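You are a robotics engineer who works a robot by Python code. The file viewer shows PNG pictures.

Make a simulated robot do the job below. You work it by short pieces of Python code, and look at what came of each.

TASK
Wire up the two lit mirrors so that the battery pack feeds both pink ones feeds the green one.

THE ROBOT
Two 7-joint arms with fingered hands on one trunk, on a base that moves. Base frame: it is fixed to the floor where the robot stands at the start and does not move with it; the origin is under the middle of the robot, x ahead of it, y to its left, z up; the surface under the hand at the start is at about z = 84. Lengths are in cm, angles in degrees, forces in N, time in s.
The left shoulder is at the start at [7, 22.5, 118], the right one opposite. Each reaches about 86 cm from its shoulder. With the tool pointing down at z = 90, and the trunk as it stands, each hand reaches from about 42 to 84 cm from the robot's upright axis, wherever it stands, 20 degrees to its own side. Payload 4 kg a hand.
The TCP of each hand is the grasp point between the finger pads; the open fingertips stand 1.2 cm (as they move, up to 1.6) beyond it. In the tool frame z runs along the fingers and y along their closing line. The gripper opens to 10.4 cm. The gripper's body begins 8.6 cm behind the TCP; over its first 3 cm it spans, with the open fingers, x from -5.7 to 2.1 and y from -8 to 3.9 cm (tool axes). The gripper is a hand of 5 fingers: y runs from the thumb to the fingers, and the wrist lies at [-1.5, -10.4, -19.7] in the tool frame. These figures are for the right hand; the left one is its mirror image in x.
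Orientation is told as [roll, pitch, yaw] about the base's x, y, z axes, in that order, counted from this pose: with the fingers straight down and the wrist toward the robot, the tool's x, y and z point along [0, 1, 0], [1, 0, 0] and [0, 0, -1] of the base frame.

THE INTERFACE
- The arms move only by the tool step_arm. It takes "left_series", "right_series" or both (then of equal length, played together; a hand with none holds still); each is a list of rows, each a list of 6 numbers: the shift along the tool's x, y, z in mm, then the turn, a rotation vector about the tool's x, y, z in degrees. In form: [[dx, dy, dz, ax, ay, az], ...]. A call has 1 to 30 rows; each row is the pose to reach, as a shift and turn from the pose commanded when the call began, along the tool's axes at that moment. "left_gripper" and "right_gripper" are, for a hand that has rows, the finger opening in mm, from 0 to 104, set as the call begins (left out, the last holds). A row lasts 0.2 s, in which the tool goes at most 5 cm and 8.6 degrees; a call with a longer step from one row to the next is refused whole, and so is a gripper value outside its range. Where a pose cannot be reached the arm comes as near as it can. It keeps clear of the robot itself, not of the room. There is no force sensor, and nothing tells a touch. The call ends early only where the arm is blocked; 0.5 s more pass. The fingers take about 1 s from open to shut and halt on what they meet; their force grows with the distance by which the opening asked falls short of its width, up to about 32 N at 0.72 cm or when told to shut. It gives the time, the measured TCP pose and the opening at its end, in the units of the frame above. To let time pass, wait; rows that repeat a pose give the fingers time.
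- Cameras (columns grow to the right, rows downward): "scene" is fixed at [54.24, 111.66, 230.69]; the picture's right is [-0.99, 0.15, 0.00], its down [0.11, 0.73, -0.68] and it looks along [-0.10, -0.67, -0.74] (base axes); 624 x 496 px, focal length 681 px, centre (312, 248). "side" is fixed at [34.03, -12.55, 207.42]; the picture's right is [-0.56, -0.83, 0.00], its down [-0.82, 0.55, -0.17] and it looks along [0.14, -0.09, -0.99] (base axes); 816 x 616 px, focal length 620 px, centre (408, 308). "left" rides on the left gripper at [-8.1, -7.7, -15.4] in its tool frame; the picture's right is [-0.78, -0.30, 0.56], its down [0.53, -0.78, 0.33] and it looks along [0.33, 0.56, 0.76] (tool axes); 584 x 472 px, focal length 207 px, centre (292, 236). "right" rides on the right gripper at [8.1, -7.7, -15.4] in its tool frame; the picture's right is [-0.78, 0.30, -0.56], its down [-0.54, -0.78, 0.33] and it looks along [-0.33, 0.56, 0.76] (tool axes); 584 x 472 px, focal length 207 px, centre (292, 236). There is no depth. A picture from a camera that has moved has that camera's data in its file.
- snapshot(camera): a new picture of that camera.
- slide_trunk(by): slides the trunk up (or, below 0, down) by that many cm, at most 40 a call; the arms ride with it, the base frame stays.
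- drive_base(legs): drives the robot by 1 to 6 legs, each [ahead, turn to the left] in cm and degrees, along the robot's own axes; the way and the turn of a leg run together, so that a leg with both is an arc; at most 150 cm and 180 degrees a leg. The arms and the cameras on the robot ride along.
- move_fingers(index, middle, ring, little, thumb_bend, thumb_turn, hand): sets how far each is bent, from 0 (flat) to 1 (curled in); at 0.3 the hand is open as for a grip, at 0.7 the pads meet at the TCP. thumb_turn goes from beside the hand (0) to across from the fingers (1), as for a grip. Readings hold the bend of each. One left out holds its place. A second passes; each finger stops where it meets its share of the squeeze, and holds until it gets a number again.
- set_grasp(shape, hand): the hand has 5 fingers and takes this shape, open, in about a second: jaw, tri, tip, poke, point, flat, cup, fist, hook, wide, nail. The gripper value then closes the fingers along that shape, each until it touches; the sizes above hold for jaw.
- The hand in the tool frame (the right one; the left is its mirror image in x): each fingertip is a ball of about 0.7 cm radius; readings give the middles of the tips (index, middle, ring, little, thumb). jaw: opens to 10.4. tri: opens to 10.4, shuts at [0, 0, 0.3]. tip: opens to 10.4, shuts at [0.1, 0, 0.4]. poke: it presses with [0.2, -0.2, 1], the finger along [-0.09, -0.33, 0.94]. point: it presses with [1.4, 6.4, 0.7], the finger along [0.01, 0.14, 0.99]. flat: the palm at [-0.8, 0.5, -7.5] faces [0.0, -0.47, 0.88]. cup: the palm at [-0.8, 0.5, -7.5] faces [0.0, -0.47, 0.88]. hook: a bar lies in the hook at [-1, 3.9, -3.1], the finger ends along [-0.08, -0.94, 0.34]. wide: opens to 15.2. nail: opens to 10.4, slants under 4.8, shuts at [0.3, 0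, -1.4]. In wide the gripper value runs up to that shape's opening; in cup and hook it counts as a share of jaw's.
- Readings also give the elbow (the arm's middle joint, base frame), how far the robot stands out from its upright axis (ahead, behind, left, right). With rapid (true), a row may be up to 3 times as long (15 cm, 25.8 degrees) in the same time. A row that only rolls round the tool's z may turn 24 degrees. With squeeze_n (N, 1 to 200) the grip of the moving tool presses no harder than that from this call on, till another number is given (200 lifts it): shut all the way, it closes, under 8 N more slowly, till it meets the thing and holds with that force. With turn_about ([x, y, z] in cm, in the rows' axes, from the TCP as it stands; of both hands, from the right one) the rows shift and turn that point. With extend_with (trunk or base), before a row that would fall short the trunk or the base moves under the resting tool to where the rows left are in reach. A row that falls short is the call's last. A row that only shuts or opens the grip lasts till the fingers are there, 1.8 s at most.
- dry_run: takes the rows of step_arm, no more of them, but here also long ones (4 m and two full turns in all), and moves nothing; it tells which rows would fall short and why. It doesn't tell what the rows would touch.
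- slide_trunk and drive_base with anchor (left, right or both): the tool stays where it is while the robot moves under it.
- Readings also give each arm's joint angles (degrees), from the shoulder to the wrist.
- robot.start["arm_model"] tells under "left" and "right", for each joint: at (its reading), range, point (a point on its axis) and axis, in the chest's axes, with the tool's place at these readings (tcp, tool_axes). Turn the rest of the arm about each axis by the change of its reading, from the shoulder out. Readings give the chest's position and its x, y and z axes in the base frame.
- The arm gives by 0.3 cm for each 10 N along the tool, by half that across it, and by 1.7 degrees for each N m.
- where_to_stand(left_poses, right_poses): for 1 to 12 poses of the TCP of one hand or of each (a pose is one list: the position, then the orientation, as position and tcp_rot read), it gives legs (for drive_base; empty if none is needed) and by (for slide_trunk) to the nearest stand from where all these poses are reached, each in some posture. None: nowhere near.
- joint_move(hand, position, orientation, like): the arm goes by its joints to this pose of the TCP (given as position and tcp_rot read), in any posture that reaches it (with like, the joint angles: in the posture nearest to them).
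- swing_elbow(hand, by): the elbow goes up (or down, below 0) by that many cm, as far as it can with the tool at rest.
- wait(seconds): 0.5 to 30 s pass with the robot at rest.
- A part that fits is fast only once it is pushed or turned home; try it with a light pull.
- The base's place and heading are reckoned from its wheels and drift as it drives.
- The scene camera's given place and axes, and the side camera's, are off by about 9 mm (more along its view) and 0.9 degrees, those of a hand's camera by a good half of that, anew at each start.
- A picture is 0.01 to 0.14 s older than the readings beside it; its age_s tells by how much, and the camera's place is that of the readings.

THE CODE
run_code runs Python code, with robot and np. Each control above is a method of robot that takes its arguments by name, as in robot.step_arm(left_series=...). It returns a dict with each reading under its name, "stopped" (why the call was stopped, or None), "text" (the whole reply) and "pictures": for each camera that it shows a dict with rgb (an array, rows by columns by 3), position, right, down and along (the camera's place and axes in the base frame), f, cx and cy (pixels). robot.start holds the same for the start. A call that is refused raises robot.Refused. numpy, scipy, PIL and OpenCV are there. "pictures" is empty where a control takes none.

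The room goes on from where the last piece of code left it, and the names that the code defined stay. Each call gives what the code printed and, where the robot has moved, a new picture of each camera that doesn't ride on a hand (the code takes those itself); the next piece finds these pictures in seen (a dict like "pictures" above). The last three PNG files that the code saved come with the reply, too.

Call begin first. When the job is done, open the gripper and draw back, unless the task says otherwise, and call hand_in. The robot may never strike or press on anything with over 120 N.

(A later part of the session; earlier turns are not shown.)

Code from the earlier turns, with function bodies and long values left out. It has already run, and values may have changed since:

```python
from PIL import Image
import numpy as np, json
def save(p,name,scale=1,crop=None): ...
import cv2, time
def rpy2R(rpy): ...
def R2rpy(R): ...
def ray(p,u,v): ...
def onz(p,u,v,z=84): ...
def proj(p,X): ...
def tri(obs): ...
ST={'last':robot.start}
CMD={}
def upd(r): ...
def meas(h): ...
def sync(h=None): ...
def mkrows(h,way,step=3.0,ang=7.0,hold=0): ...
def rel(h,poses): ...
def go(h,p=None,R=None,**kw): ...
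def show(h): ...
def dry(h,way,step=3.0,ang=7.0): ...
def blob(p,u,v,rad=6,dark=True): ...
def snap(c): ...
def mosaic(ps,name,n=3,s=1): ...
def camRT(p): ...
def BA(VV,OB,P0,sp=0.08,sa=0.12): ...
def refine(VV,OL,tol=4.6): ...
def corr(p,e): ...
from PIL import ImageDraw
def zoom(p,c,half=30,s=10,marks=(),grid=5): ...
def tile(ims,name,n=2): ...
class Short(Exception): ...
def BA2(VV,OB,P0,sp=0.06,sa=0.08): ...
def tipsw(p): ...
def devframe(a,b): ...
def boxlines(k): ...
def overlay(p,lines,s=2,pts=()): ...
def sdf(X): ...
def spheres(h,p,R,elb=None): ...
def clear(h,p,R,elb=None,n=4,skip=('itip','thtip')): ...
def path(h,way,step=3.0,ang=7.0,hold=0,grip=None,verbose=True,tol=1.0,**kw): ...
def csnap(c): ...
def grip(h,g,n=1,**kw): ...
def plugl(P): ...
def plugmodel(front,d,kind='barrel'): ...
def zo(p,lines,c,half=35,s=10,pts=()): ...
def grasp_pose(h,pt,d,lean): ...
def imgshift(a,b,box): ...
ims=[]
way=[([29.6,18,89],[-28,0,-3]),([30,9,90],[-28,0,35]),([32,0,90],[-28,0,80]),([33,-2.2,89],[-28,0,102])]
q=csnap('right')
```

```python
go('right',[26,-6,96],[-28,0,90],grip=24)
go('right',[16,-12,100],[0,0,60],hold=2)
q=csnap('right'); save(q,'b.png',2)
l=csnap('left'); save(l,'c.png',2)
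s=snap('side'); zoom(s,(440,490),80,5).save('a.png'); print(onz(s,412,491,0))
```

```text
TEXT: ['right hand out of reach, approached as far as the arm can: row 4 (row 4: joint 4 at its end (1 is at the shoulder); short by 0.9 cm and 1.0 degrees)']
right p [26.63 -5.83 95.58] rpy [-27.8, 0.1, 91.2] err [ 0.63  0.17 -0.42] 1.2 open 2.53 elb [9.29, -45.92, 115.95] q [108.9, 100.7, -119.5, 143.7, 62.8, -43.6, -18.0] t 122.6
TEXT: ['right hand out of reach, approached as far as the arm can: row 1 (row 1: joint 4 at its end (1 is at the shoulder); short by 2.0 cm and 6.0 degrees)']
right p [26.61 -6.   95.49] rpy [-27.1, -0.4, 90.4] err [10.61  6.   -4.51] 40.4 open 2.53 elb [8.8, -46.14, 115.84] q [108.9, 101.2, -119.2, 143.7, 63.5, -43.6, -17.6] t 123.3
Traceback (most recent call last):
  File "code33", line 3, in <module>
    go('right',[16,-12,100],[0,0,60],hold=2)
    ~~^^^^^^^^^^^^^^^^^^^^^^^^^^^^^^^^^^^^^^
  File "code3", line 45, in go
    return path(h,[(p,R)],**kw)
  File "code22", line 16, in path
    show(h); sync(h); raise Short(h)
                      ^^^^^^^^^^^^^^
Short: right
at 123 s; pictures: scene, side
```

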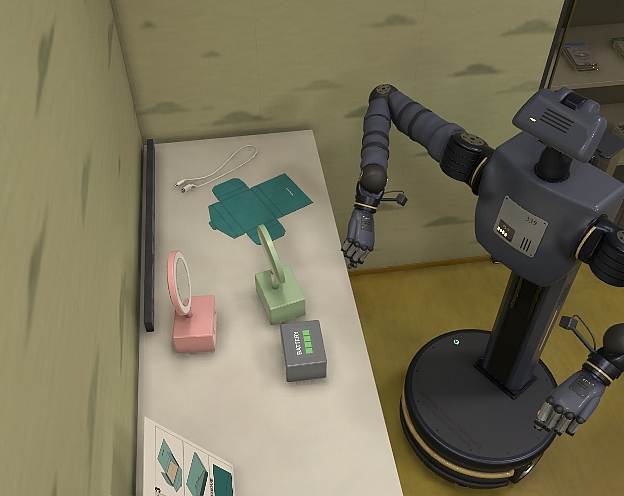

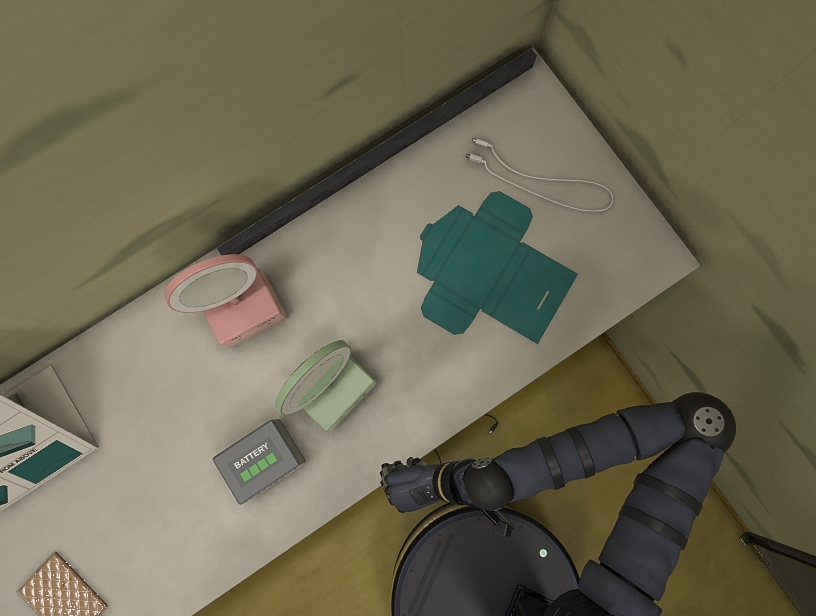

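```python
go('right',[30,-6,100],[-15,0,75])
r=upd(robot.drive_base(legs=[[0,-31]])); sync(); show('left'); show('right'); print(r['robot x, y, heading'])
q=csnap('right'); save(q,'b.png',2)
l=csnap('left'); save(l,'c.png',2)
s=snap('side'); zoom(s,(460,460),80,5).save('a.png'); print(onz(s,412,491,0),onz(s,493,428,0))
```

```text
right p [29.94 -6.01 99.84] rpy [-15.1, 0.4, 75.2] err [-0.06 -0.01 -0.16] 0.5 open 2.54 elb [12.73, -44.21, 117.5] q [113.8, 93.6, -110.5, 135.1, 78.6, -56.0, -4.0] t 124.3
left p [ 24.47  35.84 108.26] rpy [-0.1, -19.9, 1.1] err [0. 0. 0.] 0.0 open 2.08 elb [-16.59, 55.67, 118.23] q [102.0, 94.5, -90.5, 135.8, 56.1, -57.7, 51.5] t 126.8
right p [ 20.19 -31.21 100.07] rpy [-14.8, 0.1, 45.1] err [0. 0. 0.] 0.0 open 2.54 elb [-13.68, -55.43, 117.38] q [113.5, 93.8, -110.3, 134.9, 78.7, -55.7, -4.1] t 126.8
[-22.0, -0.08, 1.1]
[13.07  0.05  0.  ] [ 14.72 -33.22   0.  ]
at 127 s; pictures: scene, side, b.png, c.png, a.png
```

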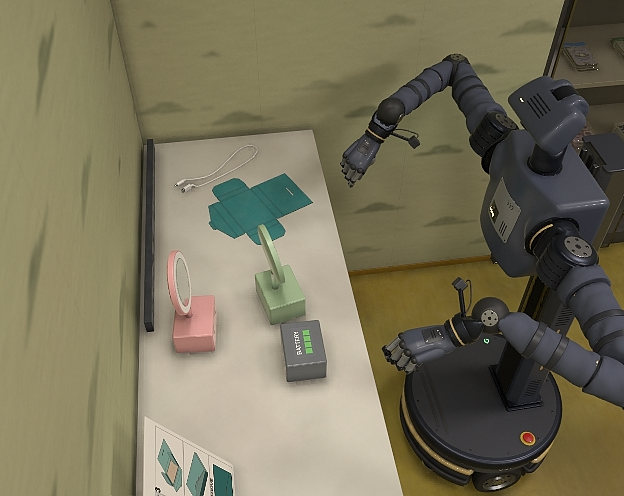

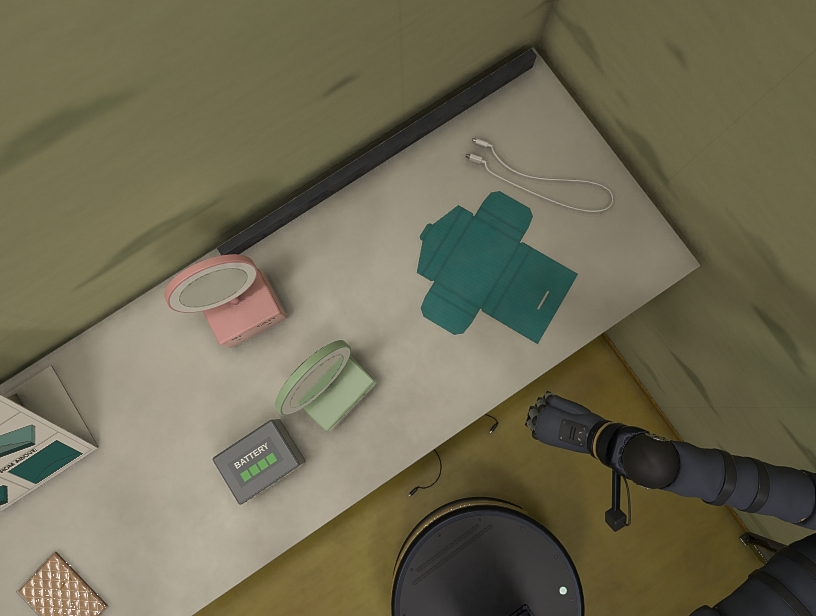

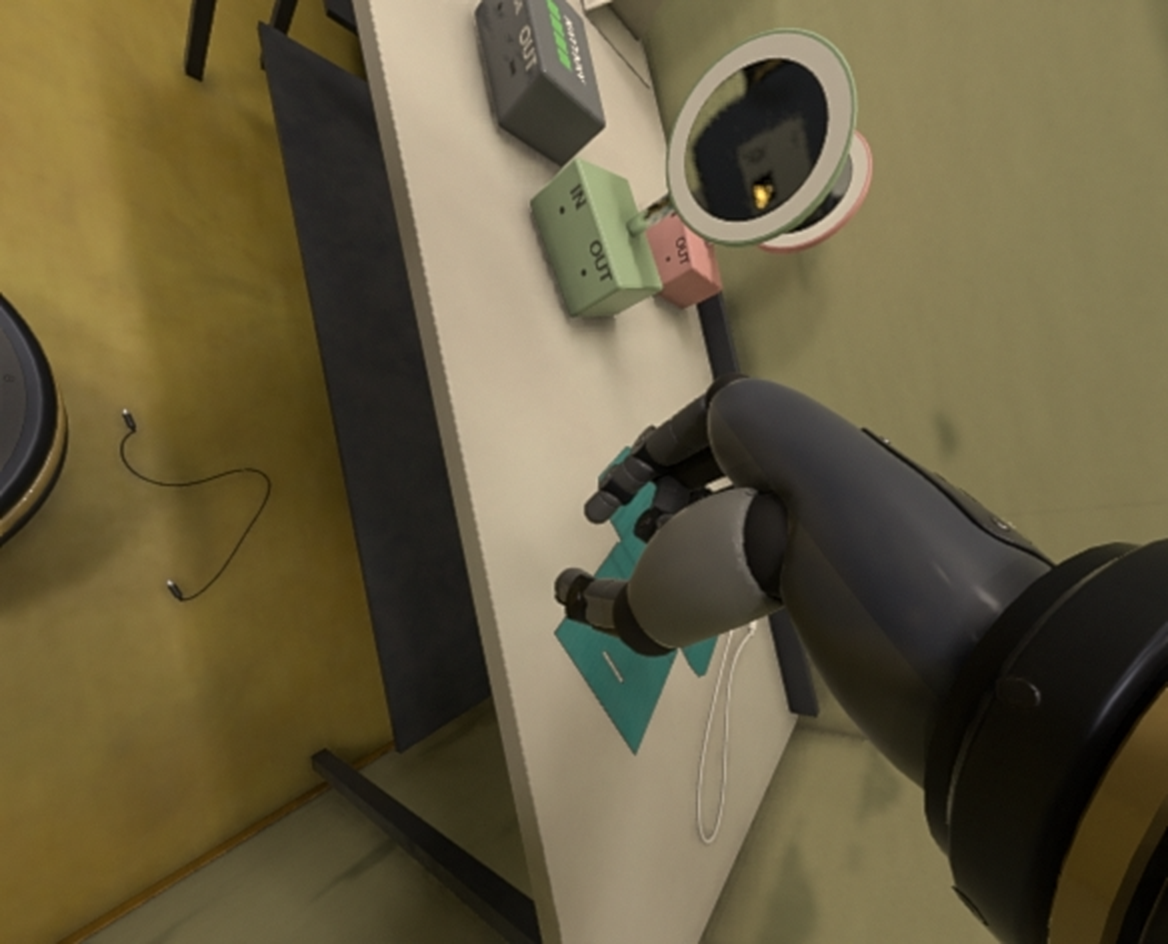

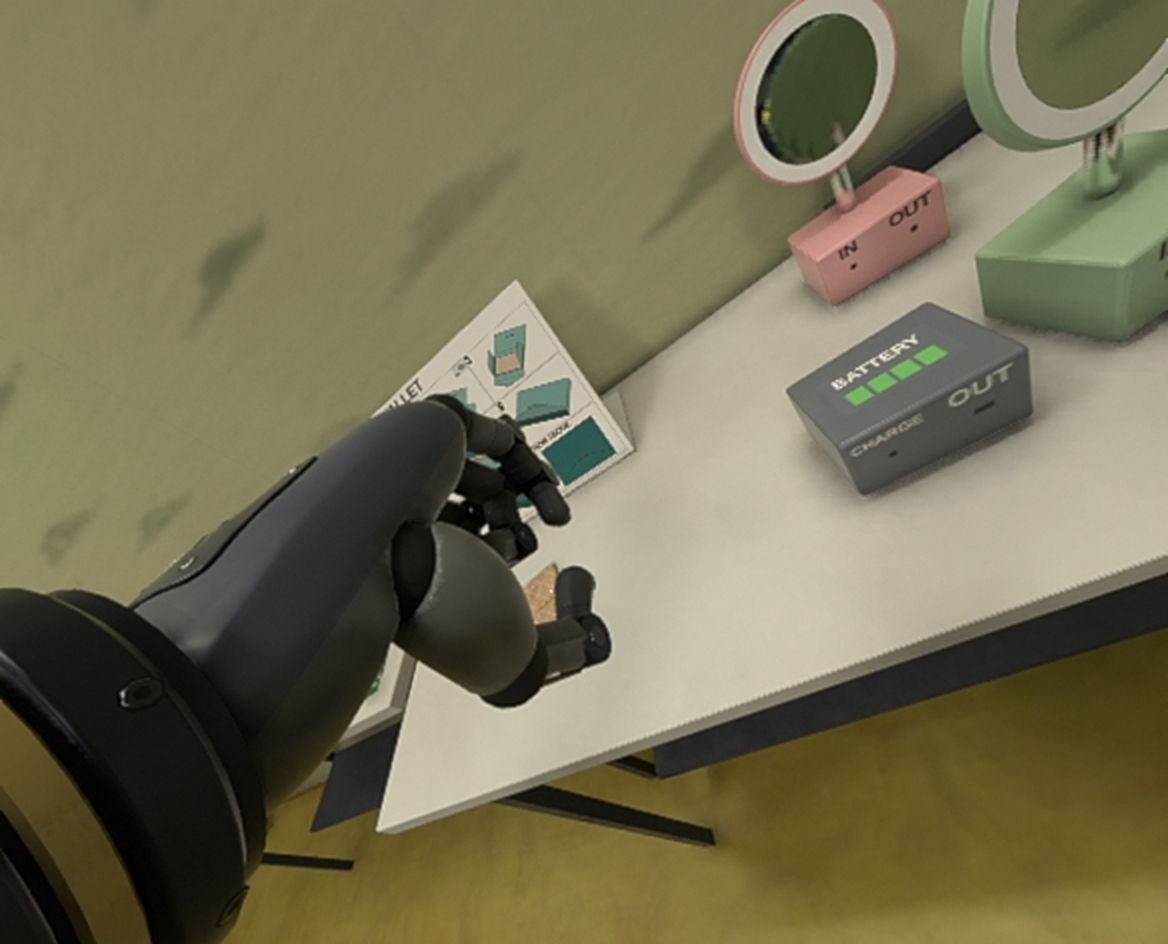

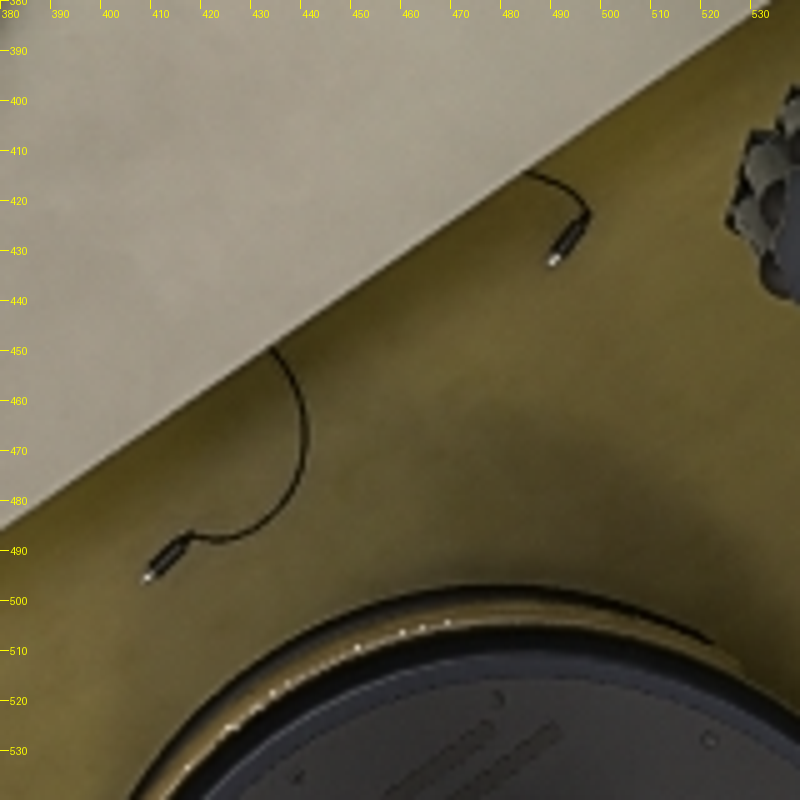

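```python
def handgap(pl,Rl,pr,Rr):
    Rl=rpy2R(Rl) if np.shape(Rl)==(3,) else Rl; Rr=rpy2R(Rr) if np.shape(Rr)==(3,) else Rr
    X,r,n=spheres('left',np.array(pl,float),Rl);Y,s,m=spheres('right',np.array(pr,float),Rr)
    D=np.linalg.norm(X[:,None]-Y[None],axis=2)-r[:,None]-s[None]; i,j=np.unravel_index(D.argmin(),D.shape); return round(D.min(),1),n[i],m[j]
print(handgap([24,6,109],[0,0,-15],[29,10,100],[90,0,0]),clear('right',[29,10,100],[90,0,0]))
wayR=[([28,-20,102],[20,-10,30]),([29,-8,101],[70,0,5]),([29,0,100],[90,0,0])]
r=dry('right',wayR)
r=dry('left',[([24,16,109],[0,0,-15]),([24,6,109],[0,0,-15])])
```

```text
(np.float64(7.8), 'itip', 'th1') [(7.9, 'bbox', 'l'), (8.3, 'gbox', 'palmL'), (9.8, 'table', 'palmL'), (11.3, 'gdisc', 'i1')]
every row is in reach
right fingertips at the last pose, as now bent (base frame): [[30.8, 0.4, 99.9], [28.6, -4.7, 99.0], [28.3, -5.5, 97.4], [28.2, -6.2, 96.3], [27.0, 0.3, 99.9]]
every row is in reach
left fingertips at the last pose, as now bent (base frame): [[25.6, 5.3, 110.3], [23.9, 7.0, 113.6], [24.0, 8.6, 114.4], [24.2, 9.7, 115.0], [22.2, 6.2, 110.4]]
at 127 s; pictures: scene, side
```

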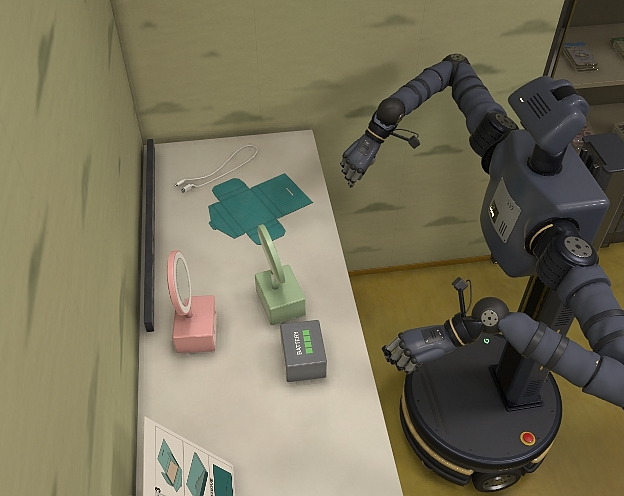

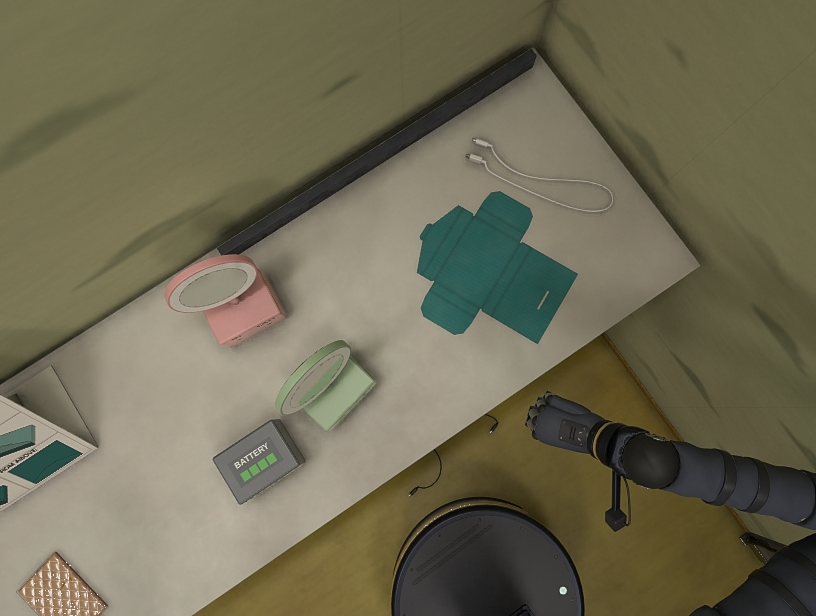

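```python
path('left',[([24,16,109],[0,0,-15]),([24,6,109],[0,0,-15])])
path('right',wayR+[([29,12,100.5],[90,0,0])],hold=2)
ims=[];PIC={}
def toolgrid(h):
    p,R=meas(h); return [p+np.array([[0,-3,z],[0,3,z]])@R.T for z in (0,)]+[p+np.array([[0,0,-3],[0,0,2]])@R.T]
for sh in ('nail','tip','jaw'):
    upd(robot.set_grasp(shape=sh,hand='left')); grip('left',10)
    q=csnap('right'); PIC[sh]=q; p,R=meas('left'); T=p+np.array(ST['last']['left_fingertips'])@R.T
    ims.append(zo(q,toolgrid('left'),p+R@[0,0,-1.5],half=120,s=3,pts=T))
tile(ims,'a.png',2)
```

```text
left p [ 24.22   6.31 108.76] rpy [0.3, -0.2, -14.7] err [ 0.22  0.31 -0.24] 0.5 open 2.08 elb [11.06, 40.92, 126.2] q [106.8, 36.4, -87.4, 123.7, 72.8, -82.0, 73.8] t 129.6
right p [ 28.91  12.06 100.34] rpy [89.8, -0.2, 0.3] err [-0.09  0.06 -0.16] 0.4 open 2.54 elb [10.29, -37.22, 102.75] q [56.5, 31.4, -86.2, 107.5, 138.9, 24.5, 10.5] t 134.6
10 open 0.83 idx [-0.34, 1.13, -1.36] th [-0.27, -1.27, -1.56] mid [0.89, -0.39, -4.68] [0.74, 0.93, 0.95, 0.96, 0.5, 1.0]
10 open 0.8 idx [-0.1, 1.11, 0.46] th [-0.04, -1.28, 0.3] mid [0.89, -0.39, -4.68] [0.66, 0.93, 0.95, 0.96, 0.67, 1.0]
10 open 0.94 idx [-0.58, 1.23, 0.45] th [0.04, -1.16, 0.33] mid [1.15, 1.23, 0.35] [0.66, 0.66, 0.66, 0.66, 0.67, 1.0]
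at 144 s; pictures: scene, side, a.png
```

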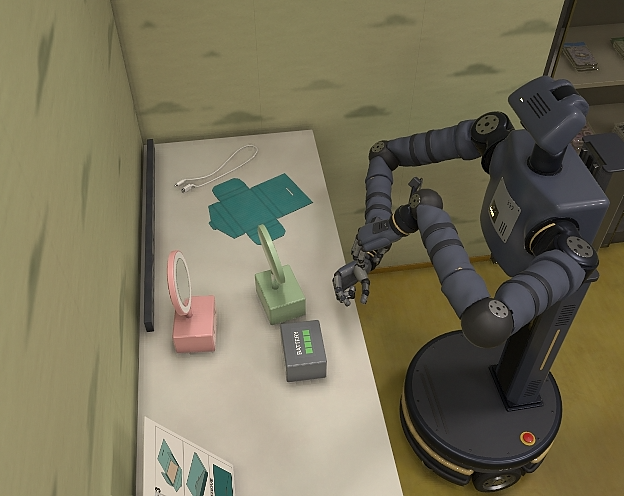

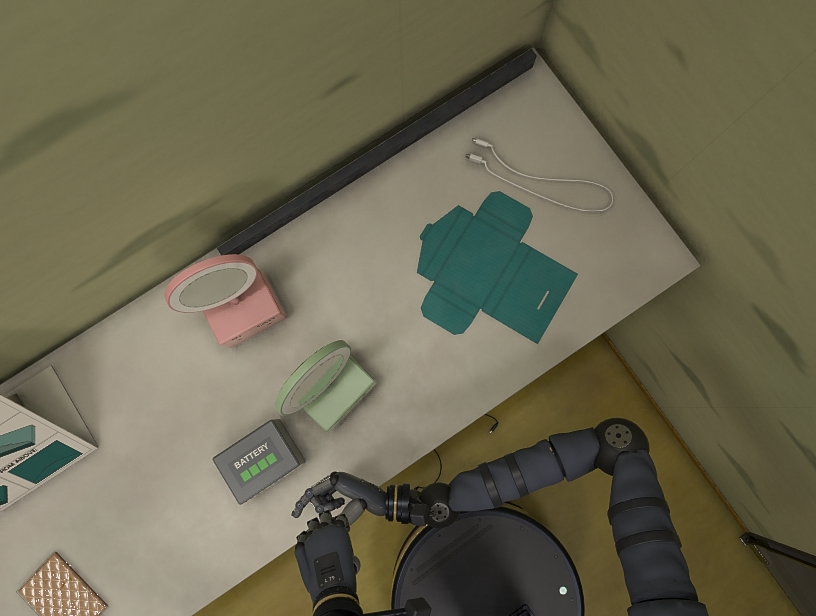

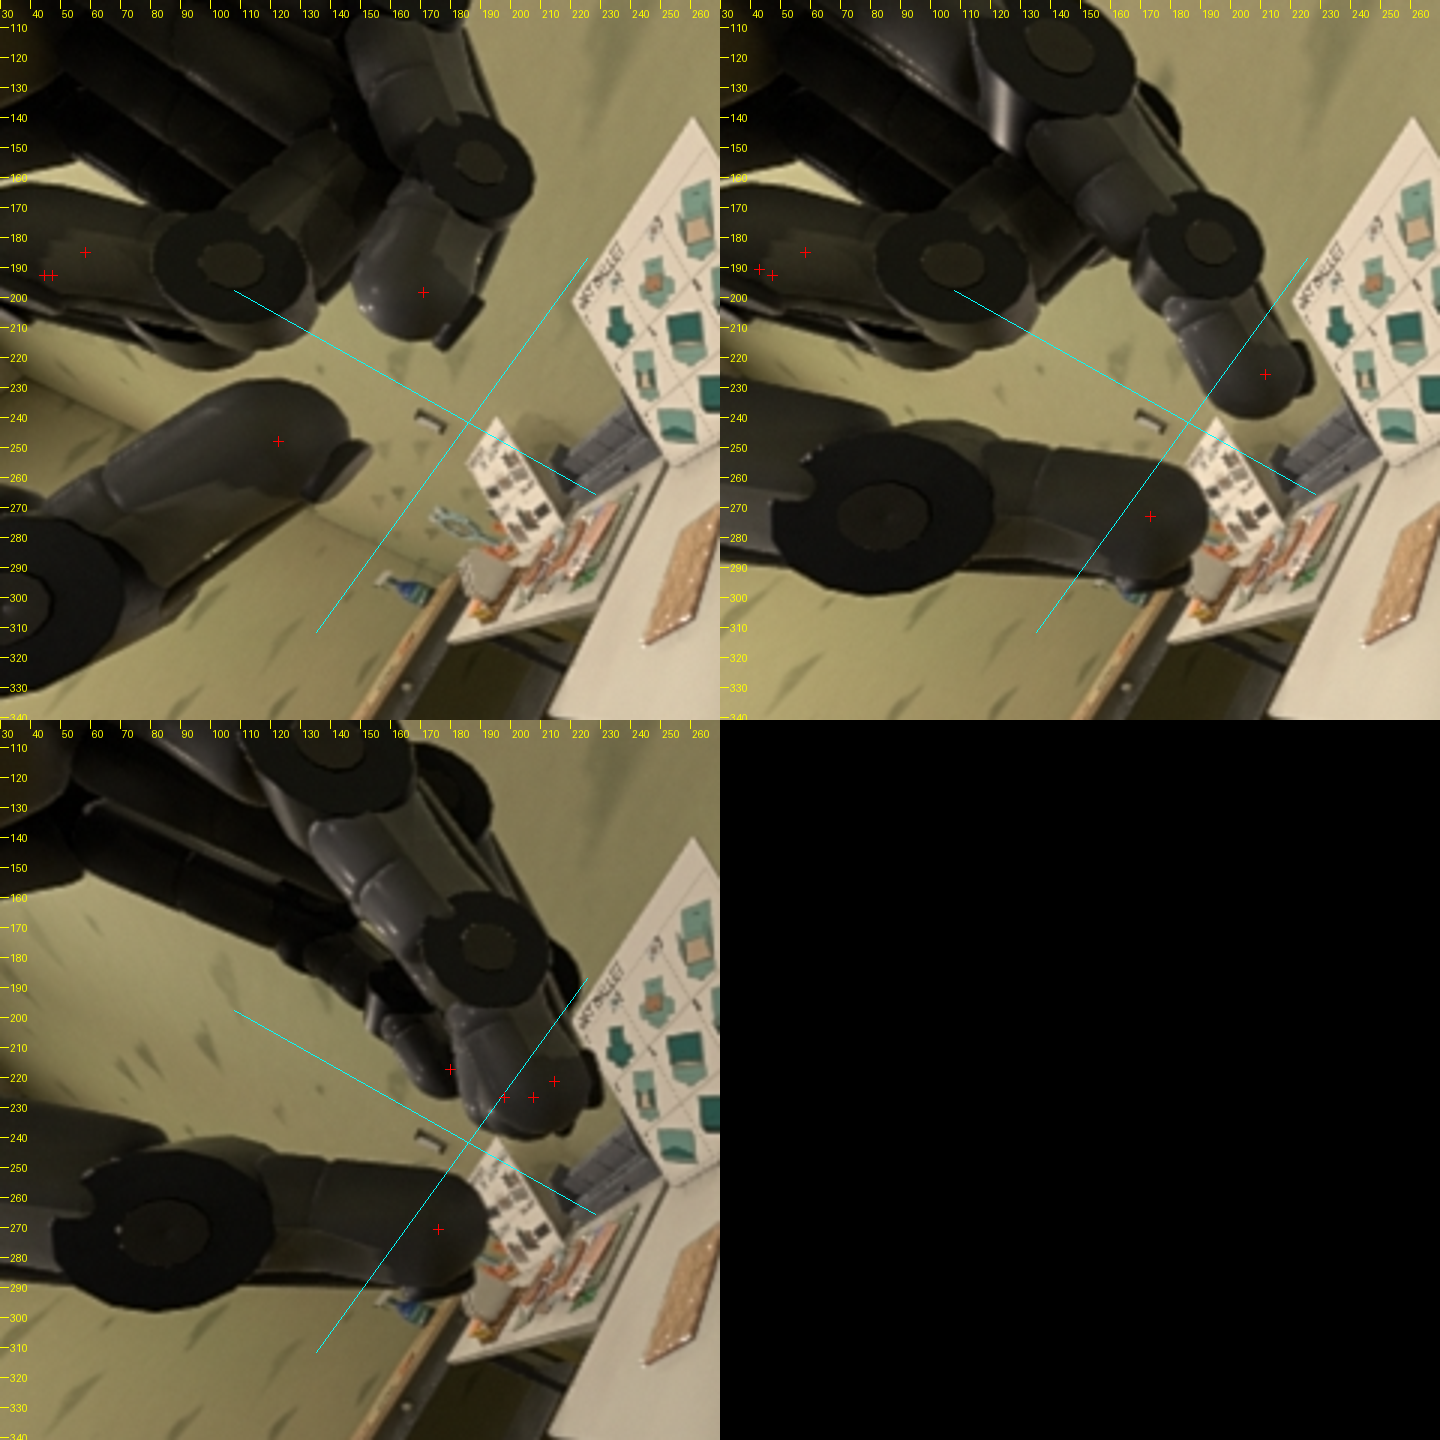

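```python
def rectify(q,o,ex,ey,xr,yr,ppc=100,gain=1.0,gridstep=0.5):
    xs=np.arange(xr[0],xr[1],1/ppc);ys=np.arange(yr[0],yr[1],1/ppc)
    X=np.array(o)+xs[None,:,None]*np.array(ex)+ys[:,None,None]*np.array(ey)
    uv=(proj(q,X)-0.5).astype(np.float32)
    im=cv2.remap(q['rgb'],uv[...,0],uv[...,1],cv2.INTER_CUBIC)
    if gain!=1: im=(255*(im/255.)**(1/gain)).astype(np.uint8)
    im=Image.fromarray(im); d=ImageDraw.Draw(im)
    for a in np.arange(np.ceil(xr[0]/gridstep)*gridstep,xr[1],gridstep):
        for b in np.arange(np.ceil(yr[0]/gridstep)*gridstep,yr[1],gridstep):
            x,y=(a-xr[0])*ppc,(b-yr[0])*ppc; d.ellipse([x-1,y-1,x+1,y+1],fill=(255,0,0) if abs(a)<1e-6 or abs(b)<1e-6 else (0,255,255))
    for a in range(int(np.ceil(xr[0])),int(xr[1])+1): d.text(((a-xr[0])*ppc,2),str(a),fill=(255,255,0))
    for b in range(int(np.ceil(yr[0])),int(yr[1])+1): d.text((2,(b-yr[0])*ppc-5),str(b),fill=(255,255,0))
    return im
p,R=meas('left')
tile([rectify(PIC[s],p+R@[x,0,0],R[:,1],R[:,2],(-4,4),(-5,1.6),gain=1.8) for s,x in (('nail',-0.3),('tip',-0.1),('jaw',-0.2))],'a.png',2)
```

```text
at 144 s; pictures: a.png
```

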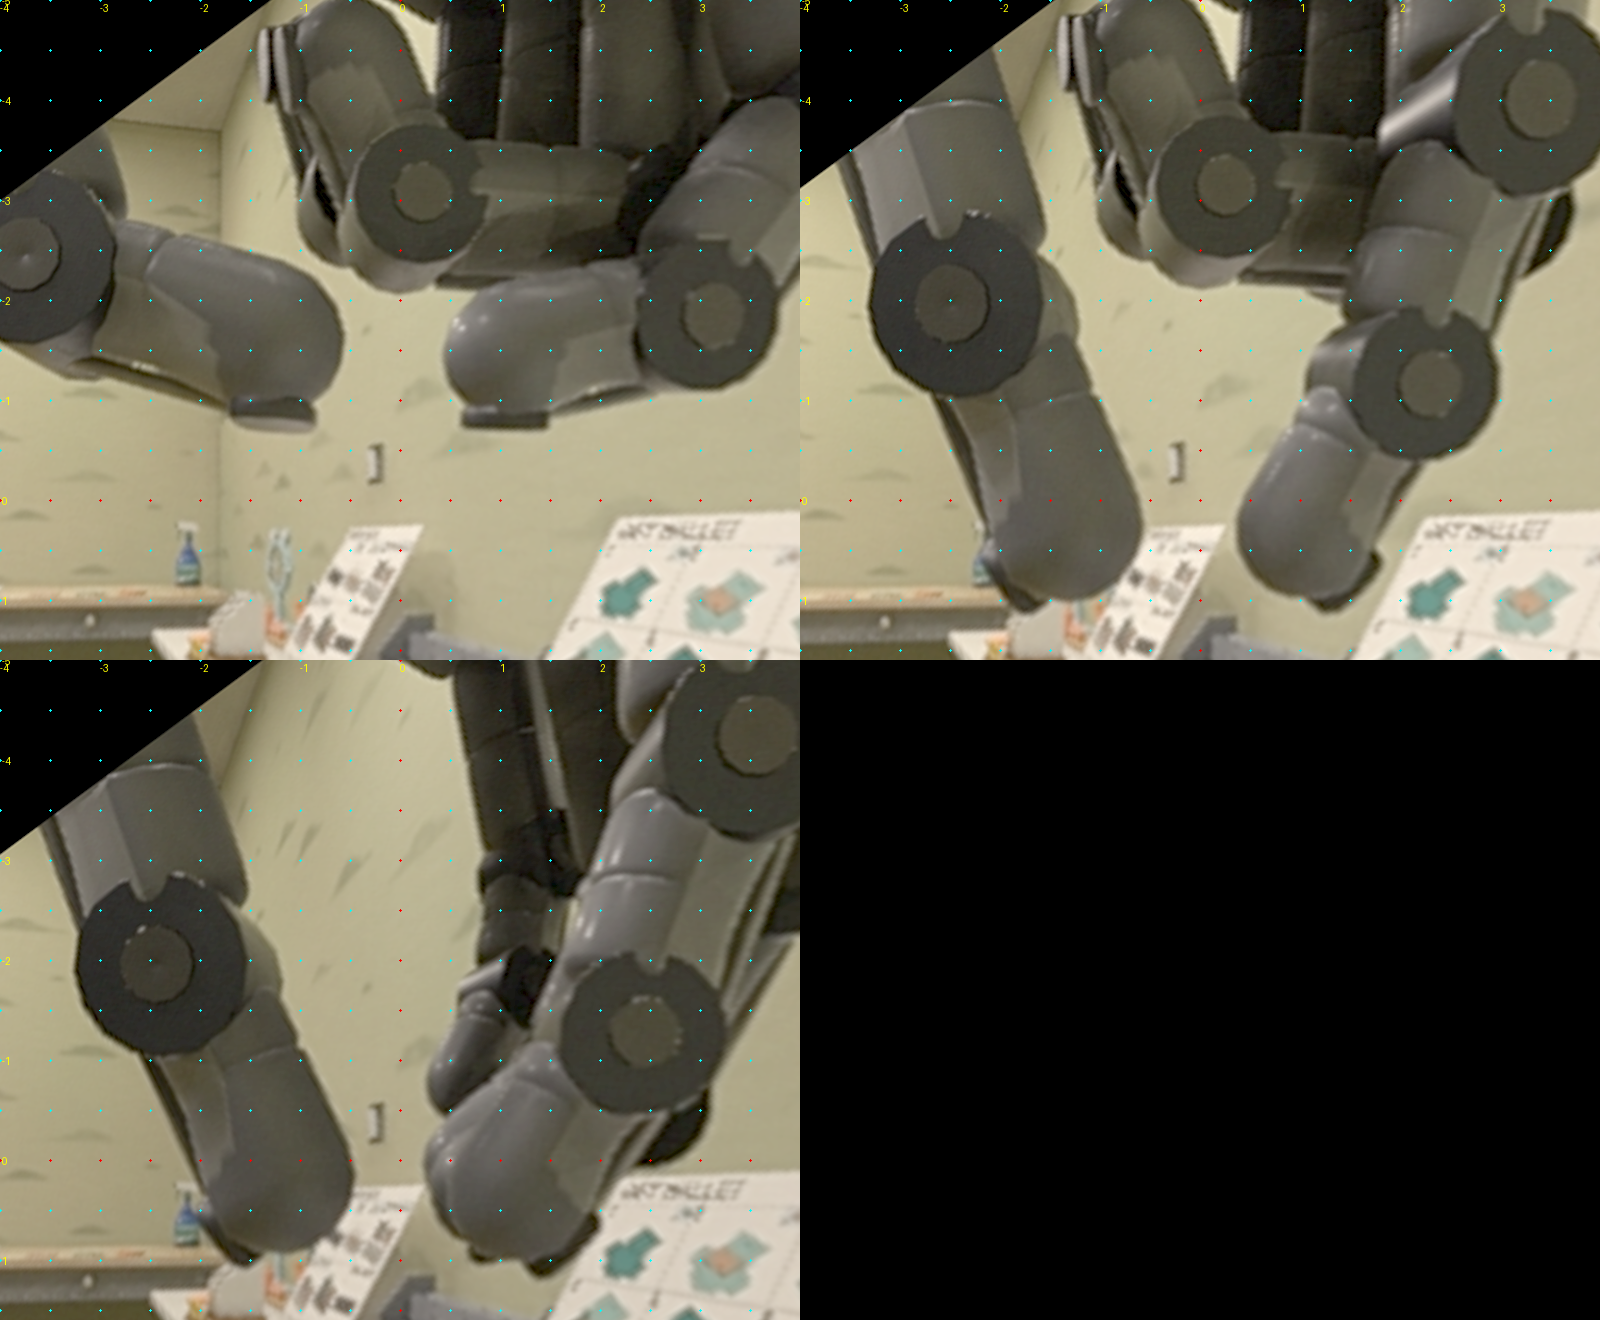

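```python
upd(robot.set_grasp(shape='nail',hand='left')); grip('left',22)
path('right',[([29,-4,100.5],[90,0,0]),([29,-16,102],[50,-10,15]),([30,-25,104],[0,-20,25])])
go('left',[28,18,104],[0,-10,0])
upd(robot.set_grasp(shape='nail',hand='right')); grip('right',22)
r=upd(robot.drive_base(legs=[[-18,0]])); sync(); show('left'); show('right'); print(r['robot x, y, heading'],r['stands out'])
print(robot.where_to_stand(left_poses=[[13,0,-0.5,0,0,10],[13,0,15,0,0,10]])['text'])
```

```text
22 open 2.24 idx [-0.23, 1.87, -1.4] th [-0.25, -1.81, -1.52] mid [0.89, -0.41, -4.68] [0.72, 0.93, 0.95, 0.96, 0.5, 1.0]
right p [ 30.01 -25.21 103.96] rpy [-0.5, -20.2, 25.0] err [ 0.01 -0.21 -0.04] 0.5 open 2.54 elb [-7.08, -54.45, 114.91] q [54.9, 79.4, -50.8, 127.6, 61.1, -45.5, 31.7] t 152.0
left p [ 27.97  18.11 104.05] rpy [-0.2, -10.1, -0.2] err [-0.03  0.11  0.05] 0.3 open 2.3 elb [4.24, 48.94, 122.06] q [100.3, 55.6, -95.2, 131.7, 50.3, -77.6, 80.5] t 153.6
22 open 2.22 idx [0.23, 1.75, -1.42] th [0.18, -1.91, -1.55] mid [-0.87, -0.34, -4.78] [0.72, 0.93, 0.95, 0.96, 0.5, 1.0]
left p [ 10.2  17.7 103.9] rpy [-0.2, -10.1, -0.3] err [0. 0. 0.] 0.0 open 2.3 elb [-13.75, 48.81, 122.11] q [100.4, 55.6, -95.2, 131.7, 50.4, -77.6, 80.5] t 159.3
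right p [ 12.04 -25.56 103.85] rpy [-0.2, -20.1, 24.8] err [0. 0. 0.] 0.0 open 2.22 elb [-25.09, -54.79, 115.35] q [55.9, 79.6, -52.3, 127.6, 61.0, -44.9, 31.9] t 159.3
[-40.02, -0.4, 0.8] [55.8, 27.0, 55.1, 61.9]
legs: [[0.0, -45.0], [10.61, 0.0], [0.0, 45.0]]
by: -60.0
at 159 s; pictures: scene, side
```

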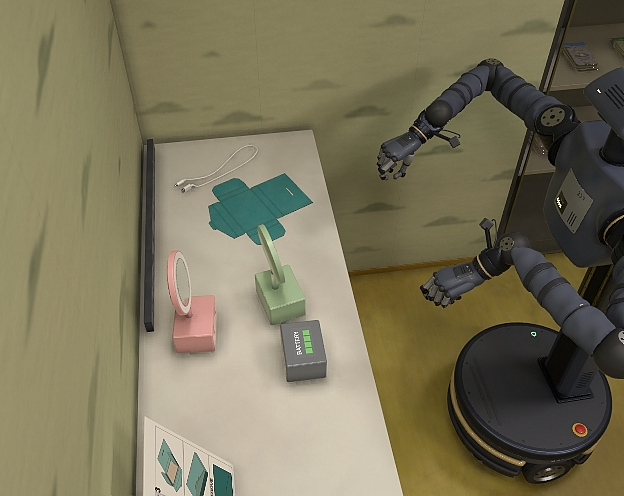

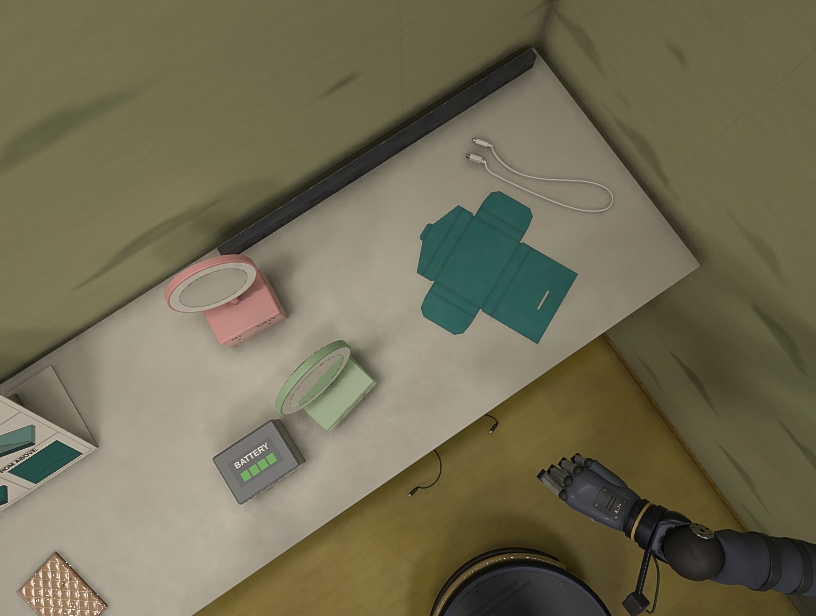

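```python
r=upd(robot.slide_trunk(by=-33)); r=upd(robot.slide_trunk(by=-33)); sync(); show('left'); show('right'); print(r['trunk travel left (down, up)'],r['chest position'])
q=csnap('right'); l=csnap('left'); mosaic([l,q],'a.png',2,1.5)
r=dry('right',[([12,-10,20],[0,0,15]),([13,0,12],[0,0,12]),([13,0,-0.5],[0,0,12])])
r=dry('left',[([13,0,12],[0,0,12]),([13,0,-0.5],[0,0,12])])
```

```text
left p [10.11 17.77 37.99] rpy [-0.2, -10.1, -0.3] err [0. 0. 0.] 0.0 open 2.3 elb [-14.05, 48.72, 56.29] q [100.4, 55.6, -95.5, 131.7, 50.2, -77.5, 80.6] t 169.0
right p [ 11.93 -25.52  37.97] rpy [-0.2, -20.1, 24.8] err [0. 0. 0.] 0.0 open 2.22 elb [-25.14, -54.94, 49.42] q [56.6, 79.7, -53.3, 127.6, 60.8, -44.6, 32.1] t 169.0
[-2.0, 92.0] [-39.89, -0.31, 52.71]
every row is in reach
right fingertips at the last pose, as now bent (base frame): [[14.8, 0.6, 0.8], [12.9, -1.0, 4.1], [12.9, -2.6, 4.9], [13.0, -3.7, 5.6], [11.2, -0.1, 0.9]]
every row is in reach
left fingertips at the last pose, as now bent (base frame): [[15.0, 0.1, 0.9], [12.5, 0.7, 4.2], [11.8, 2.2, 5.0], [11.5, 3.2, 5.7], [11.2, -0.7, 1.0]]
at 169 s; pictures: scene, side, a.png
```

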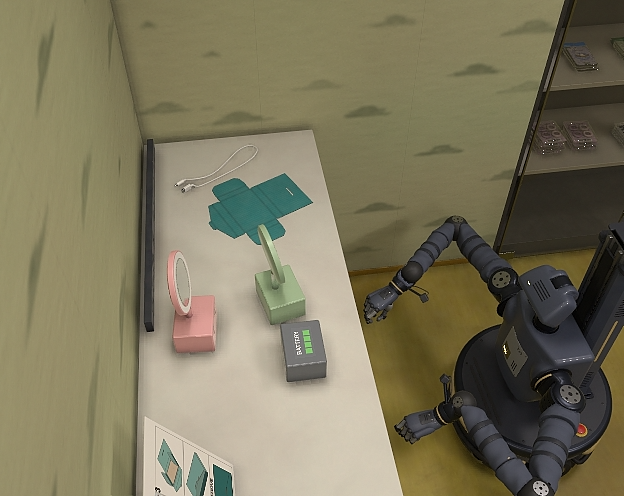

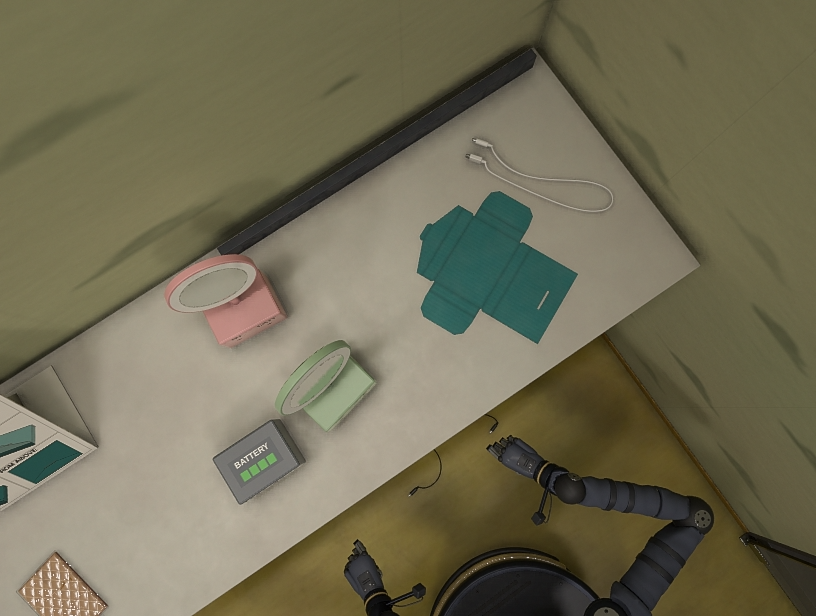

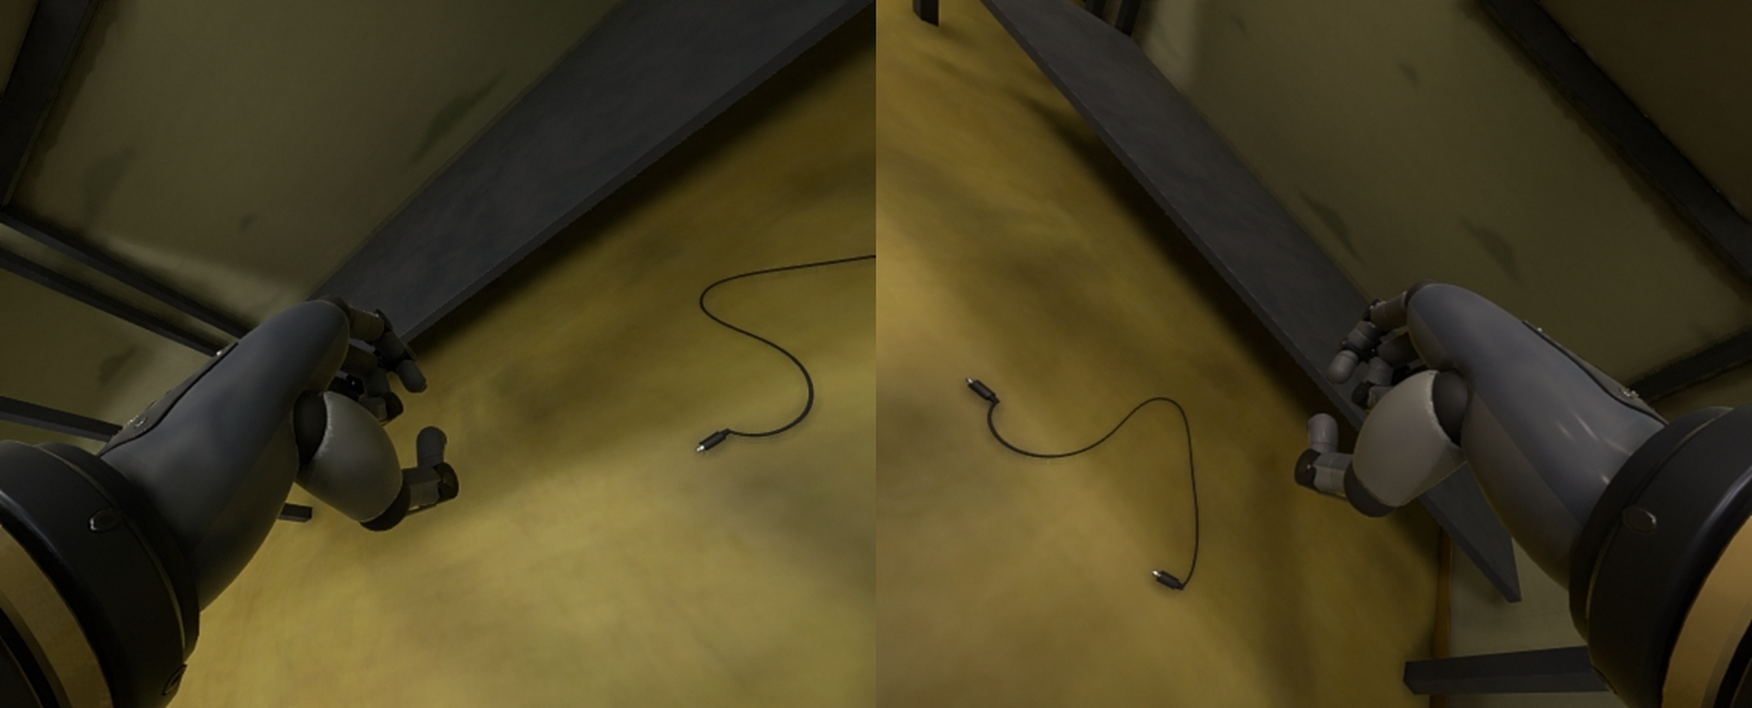

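```python
print(handgap([13,0,6],[0,0,12],[18,-22,12],[0,-10,0]))
path('left',[([13,6,20],[0,0,10]),([13,0,6],[0,0,12])],hold=2)
path('right',[([17,-21,14],[0,-10,0])],hold=2)
l=csnap('left'); q=csnap('right'); mosaic([l,q],'a.png',2,1.5)
tile([zoom(x,proj(x,[13,0,0.5]),35,10) for x in (l,q)],'b.png')
```

```text
(np.float64(-0.5), 'cam', 'cam')
left p [13.09 -0.05  6.02] rpy [-0.1, 0.2, 11.8] err [ 0.09 -0.05  0.02] 0.3 open 2.3 elb [-3.4, 26.9, 38.83] q [66.6, 10.4, -108.7, 84.1, 28.7, -73.2, 107.2] t 172.4
right p [ 16.99 -20.96  13.86] rpy [-0.1, -10.3, -0.1] err [-0.01  0.04 -0.14] 0.3 open 2.22 elb [-17.08, -45.83, 34.88] q [38.3, 48.0, -62.3, 106.6, 13.2, -60.6, 65.5] t 174.8
at 175 s; pictures: scene, side, a.png, b.png
```

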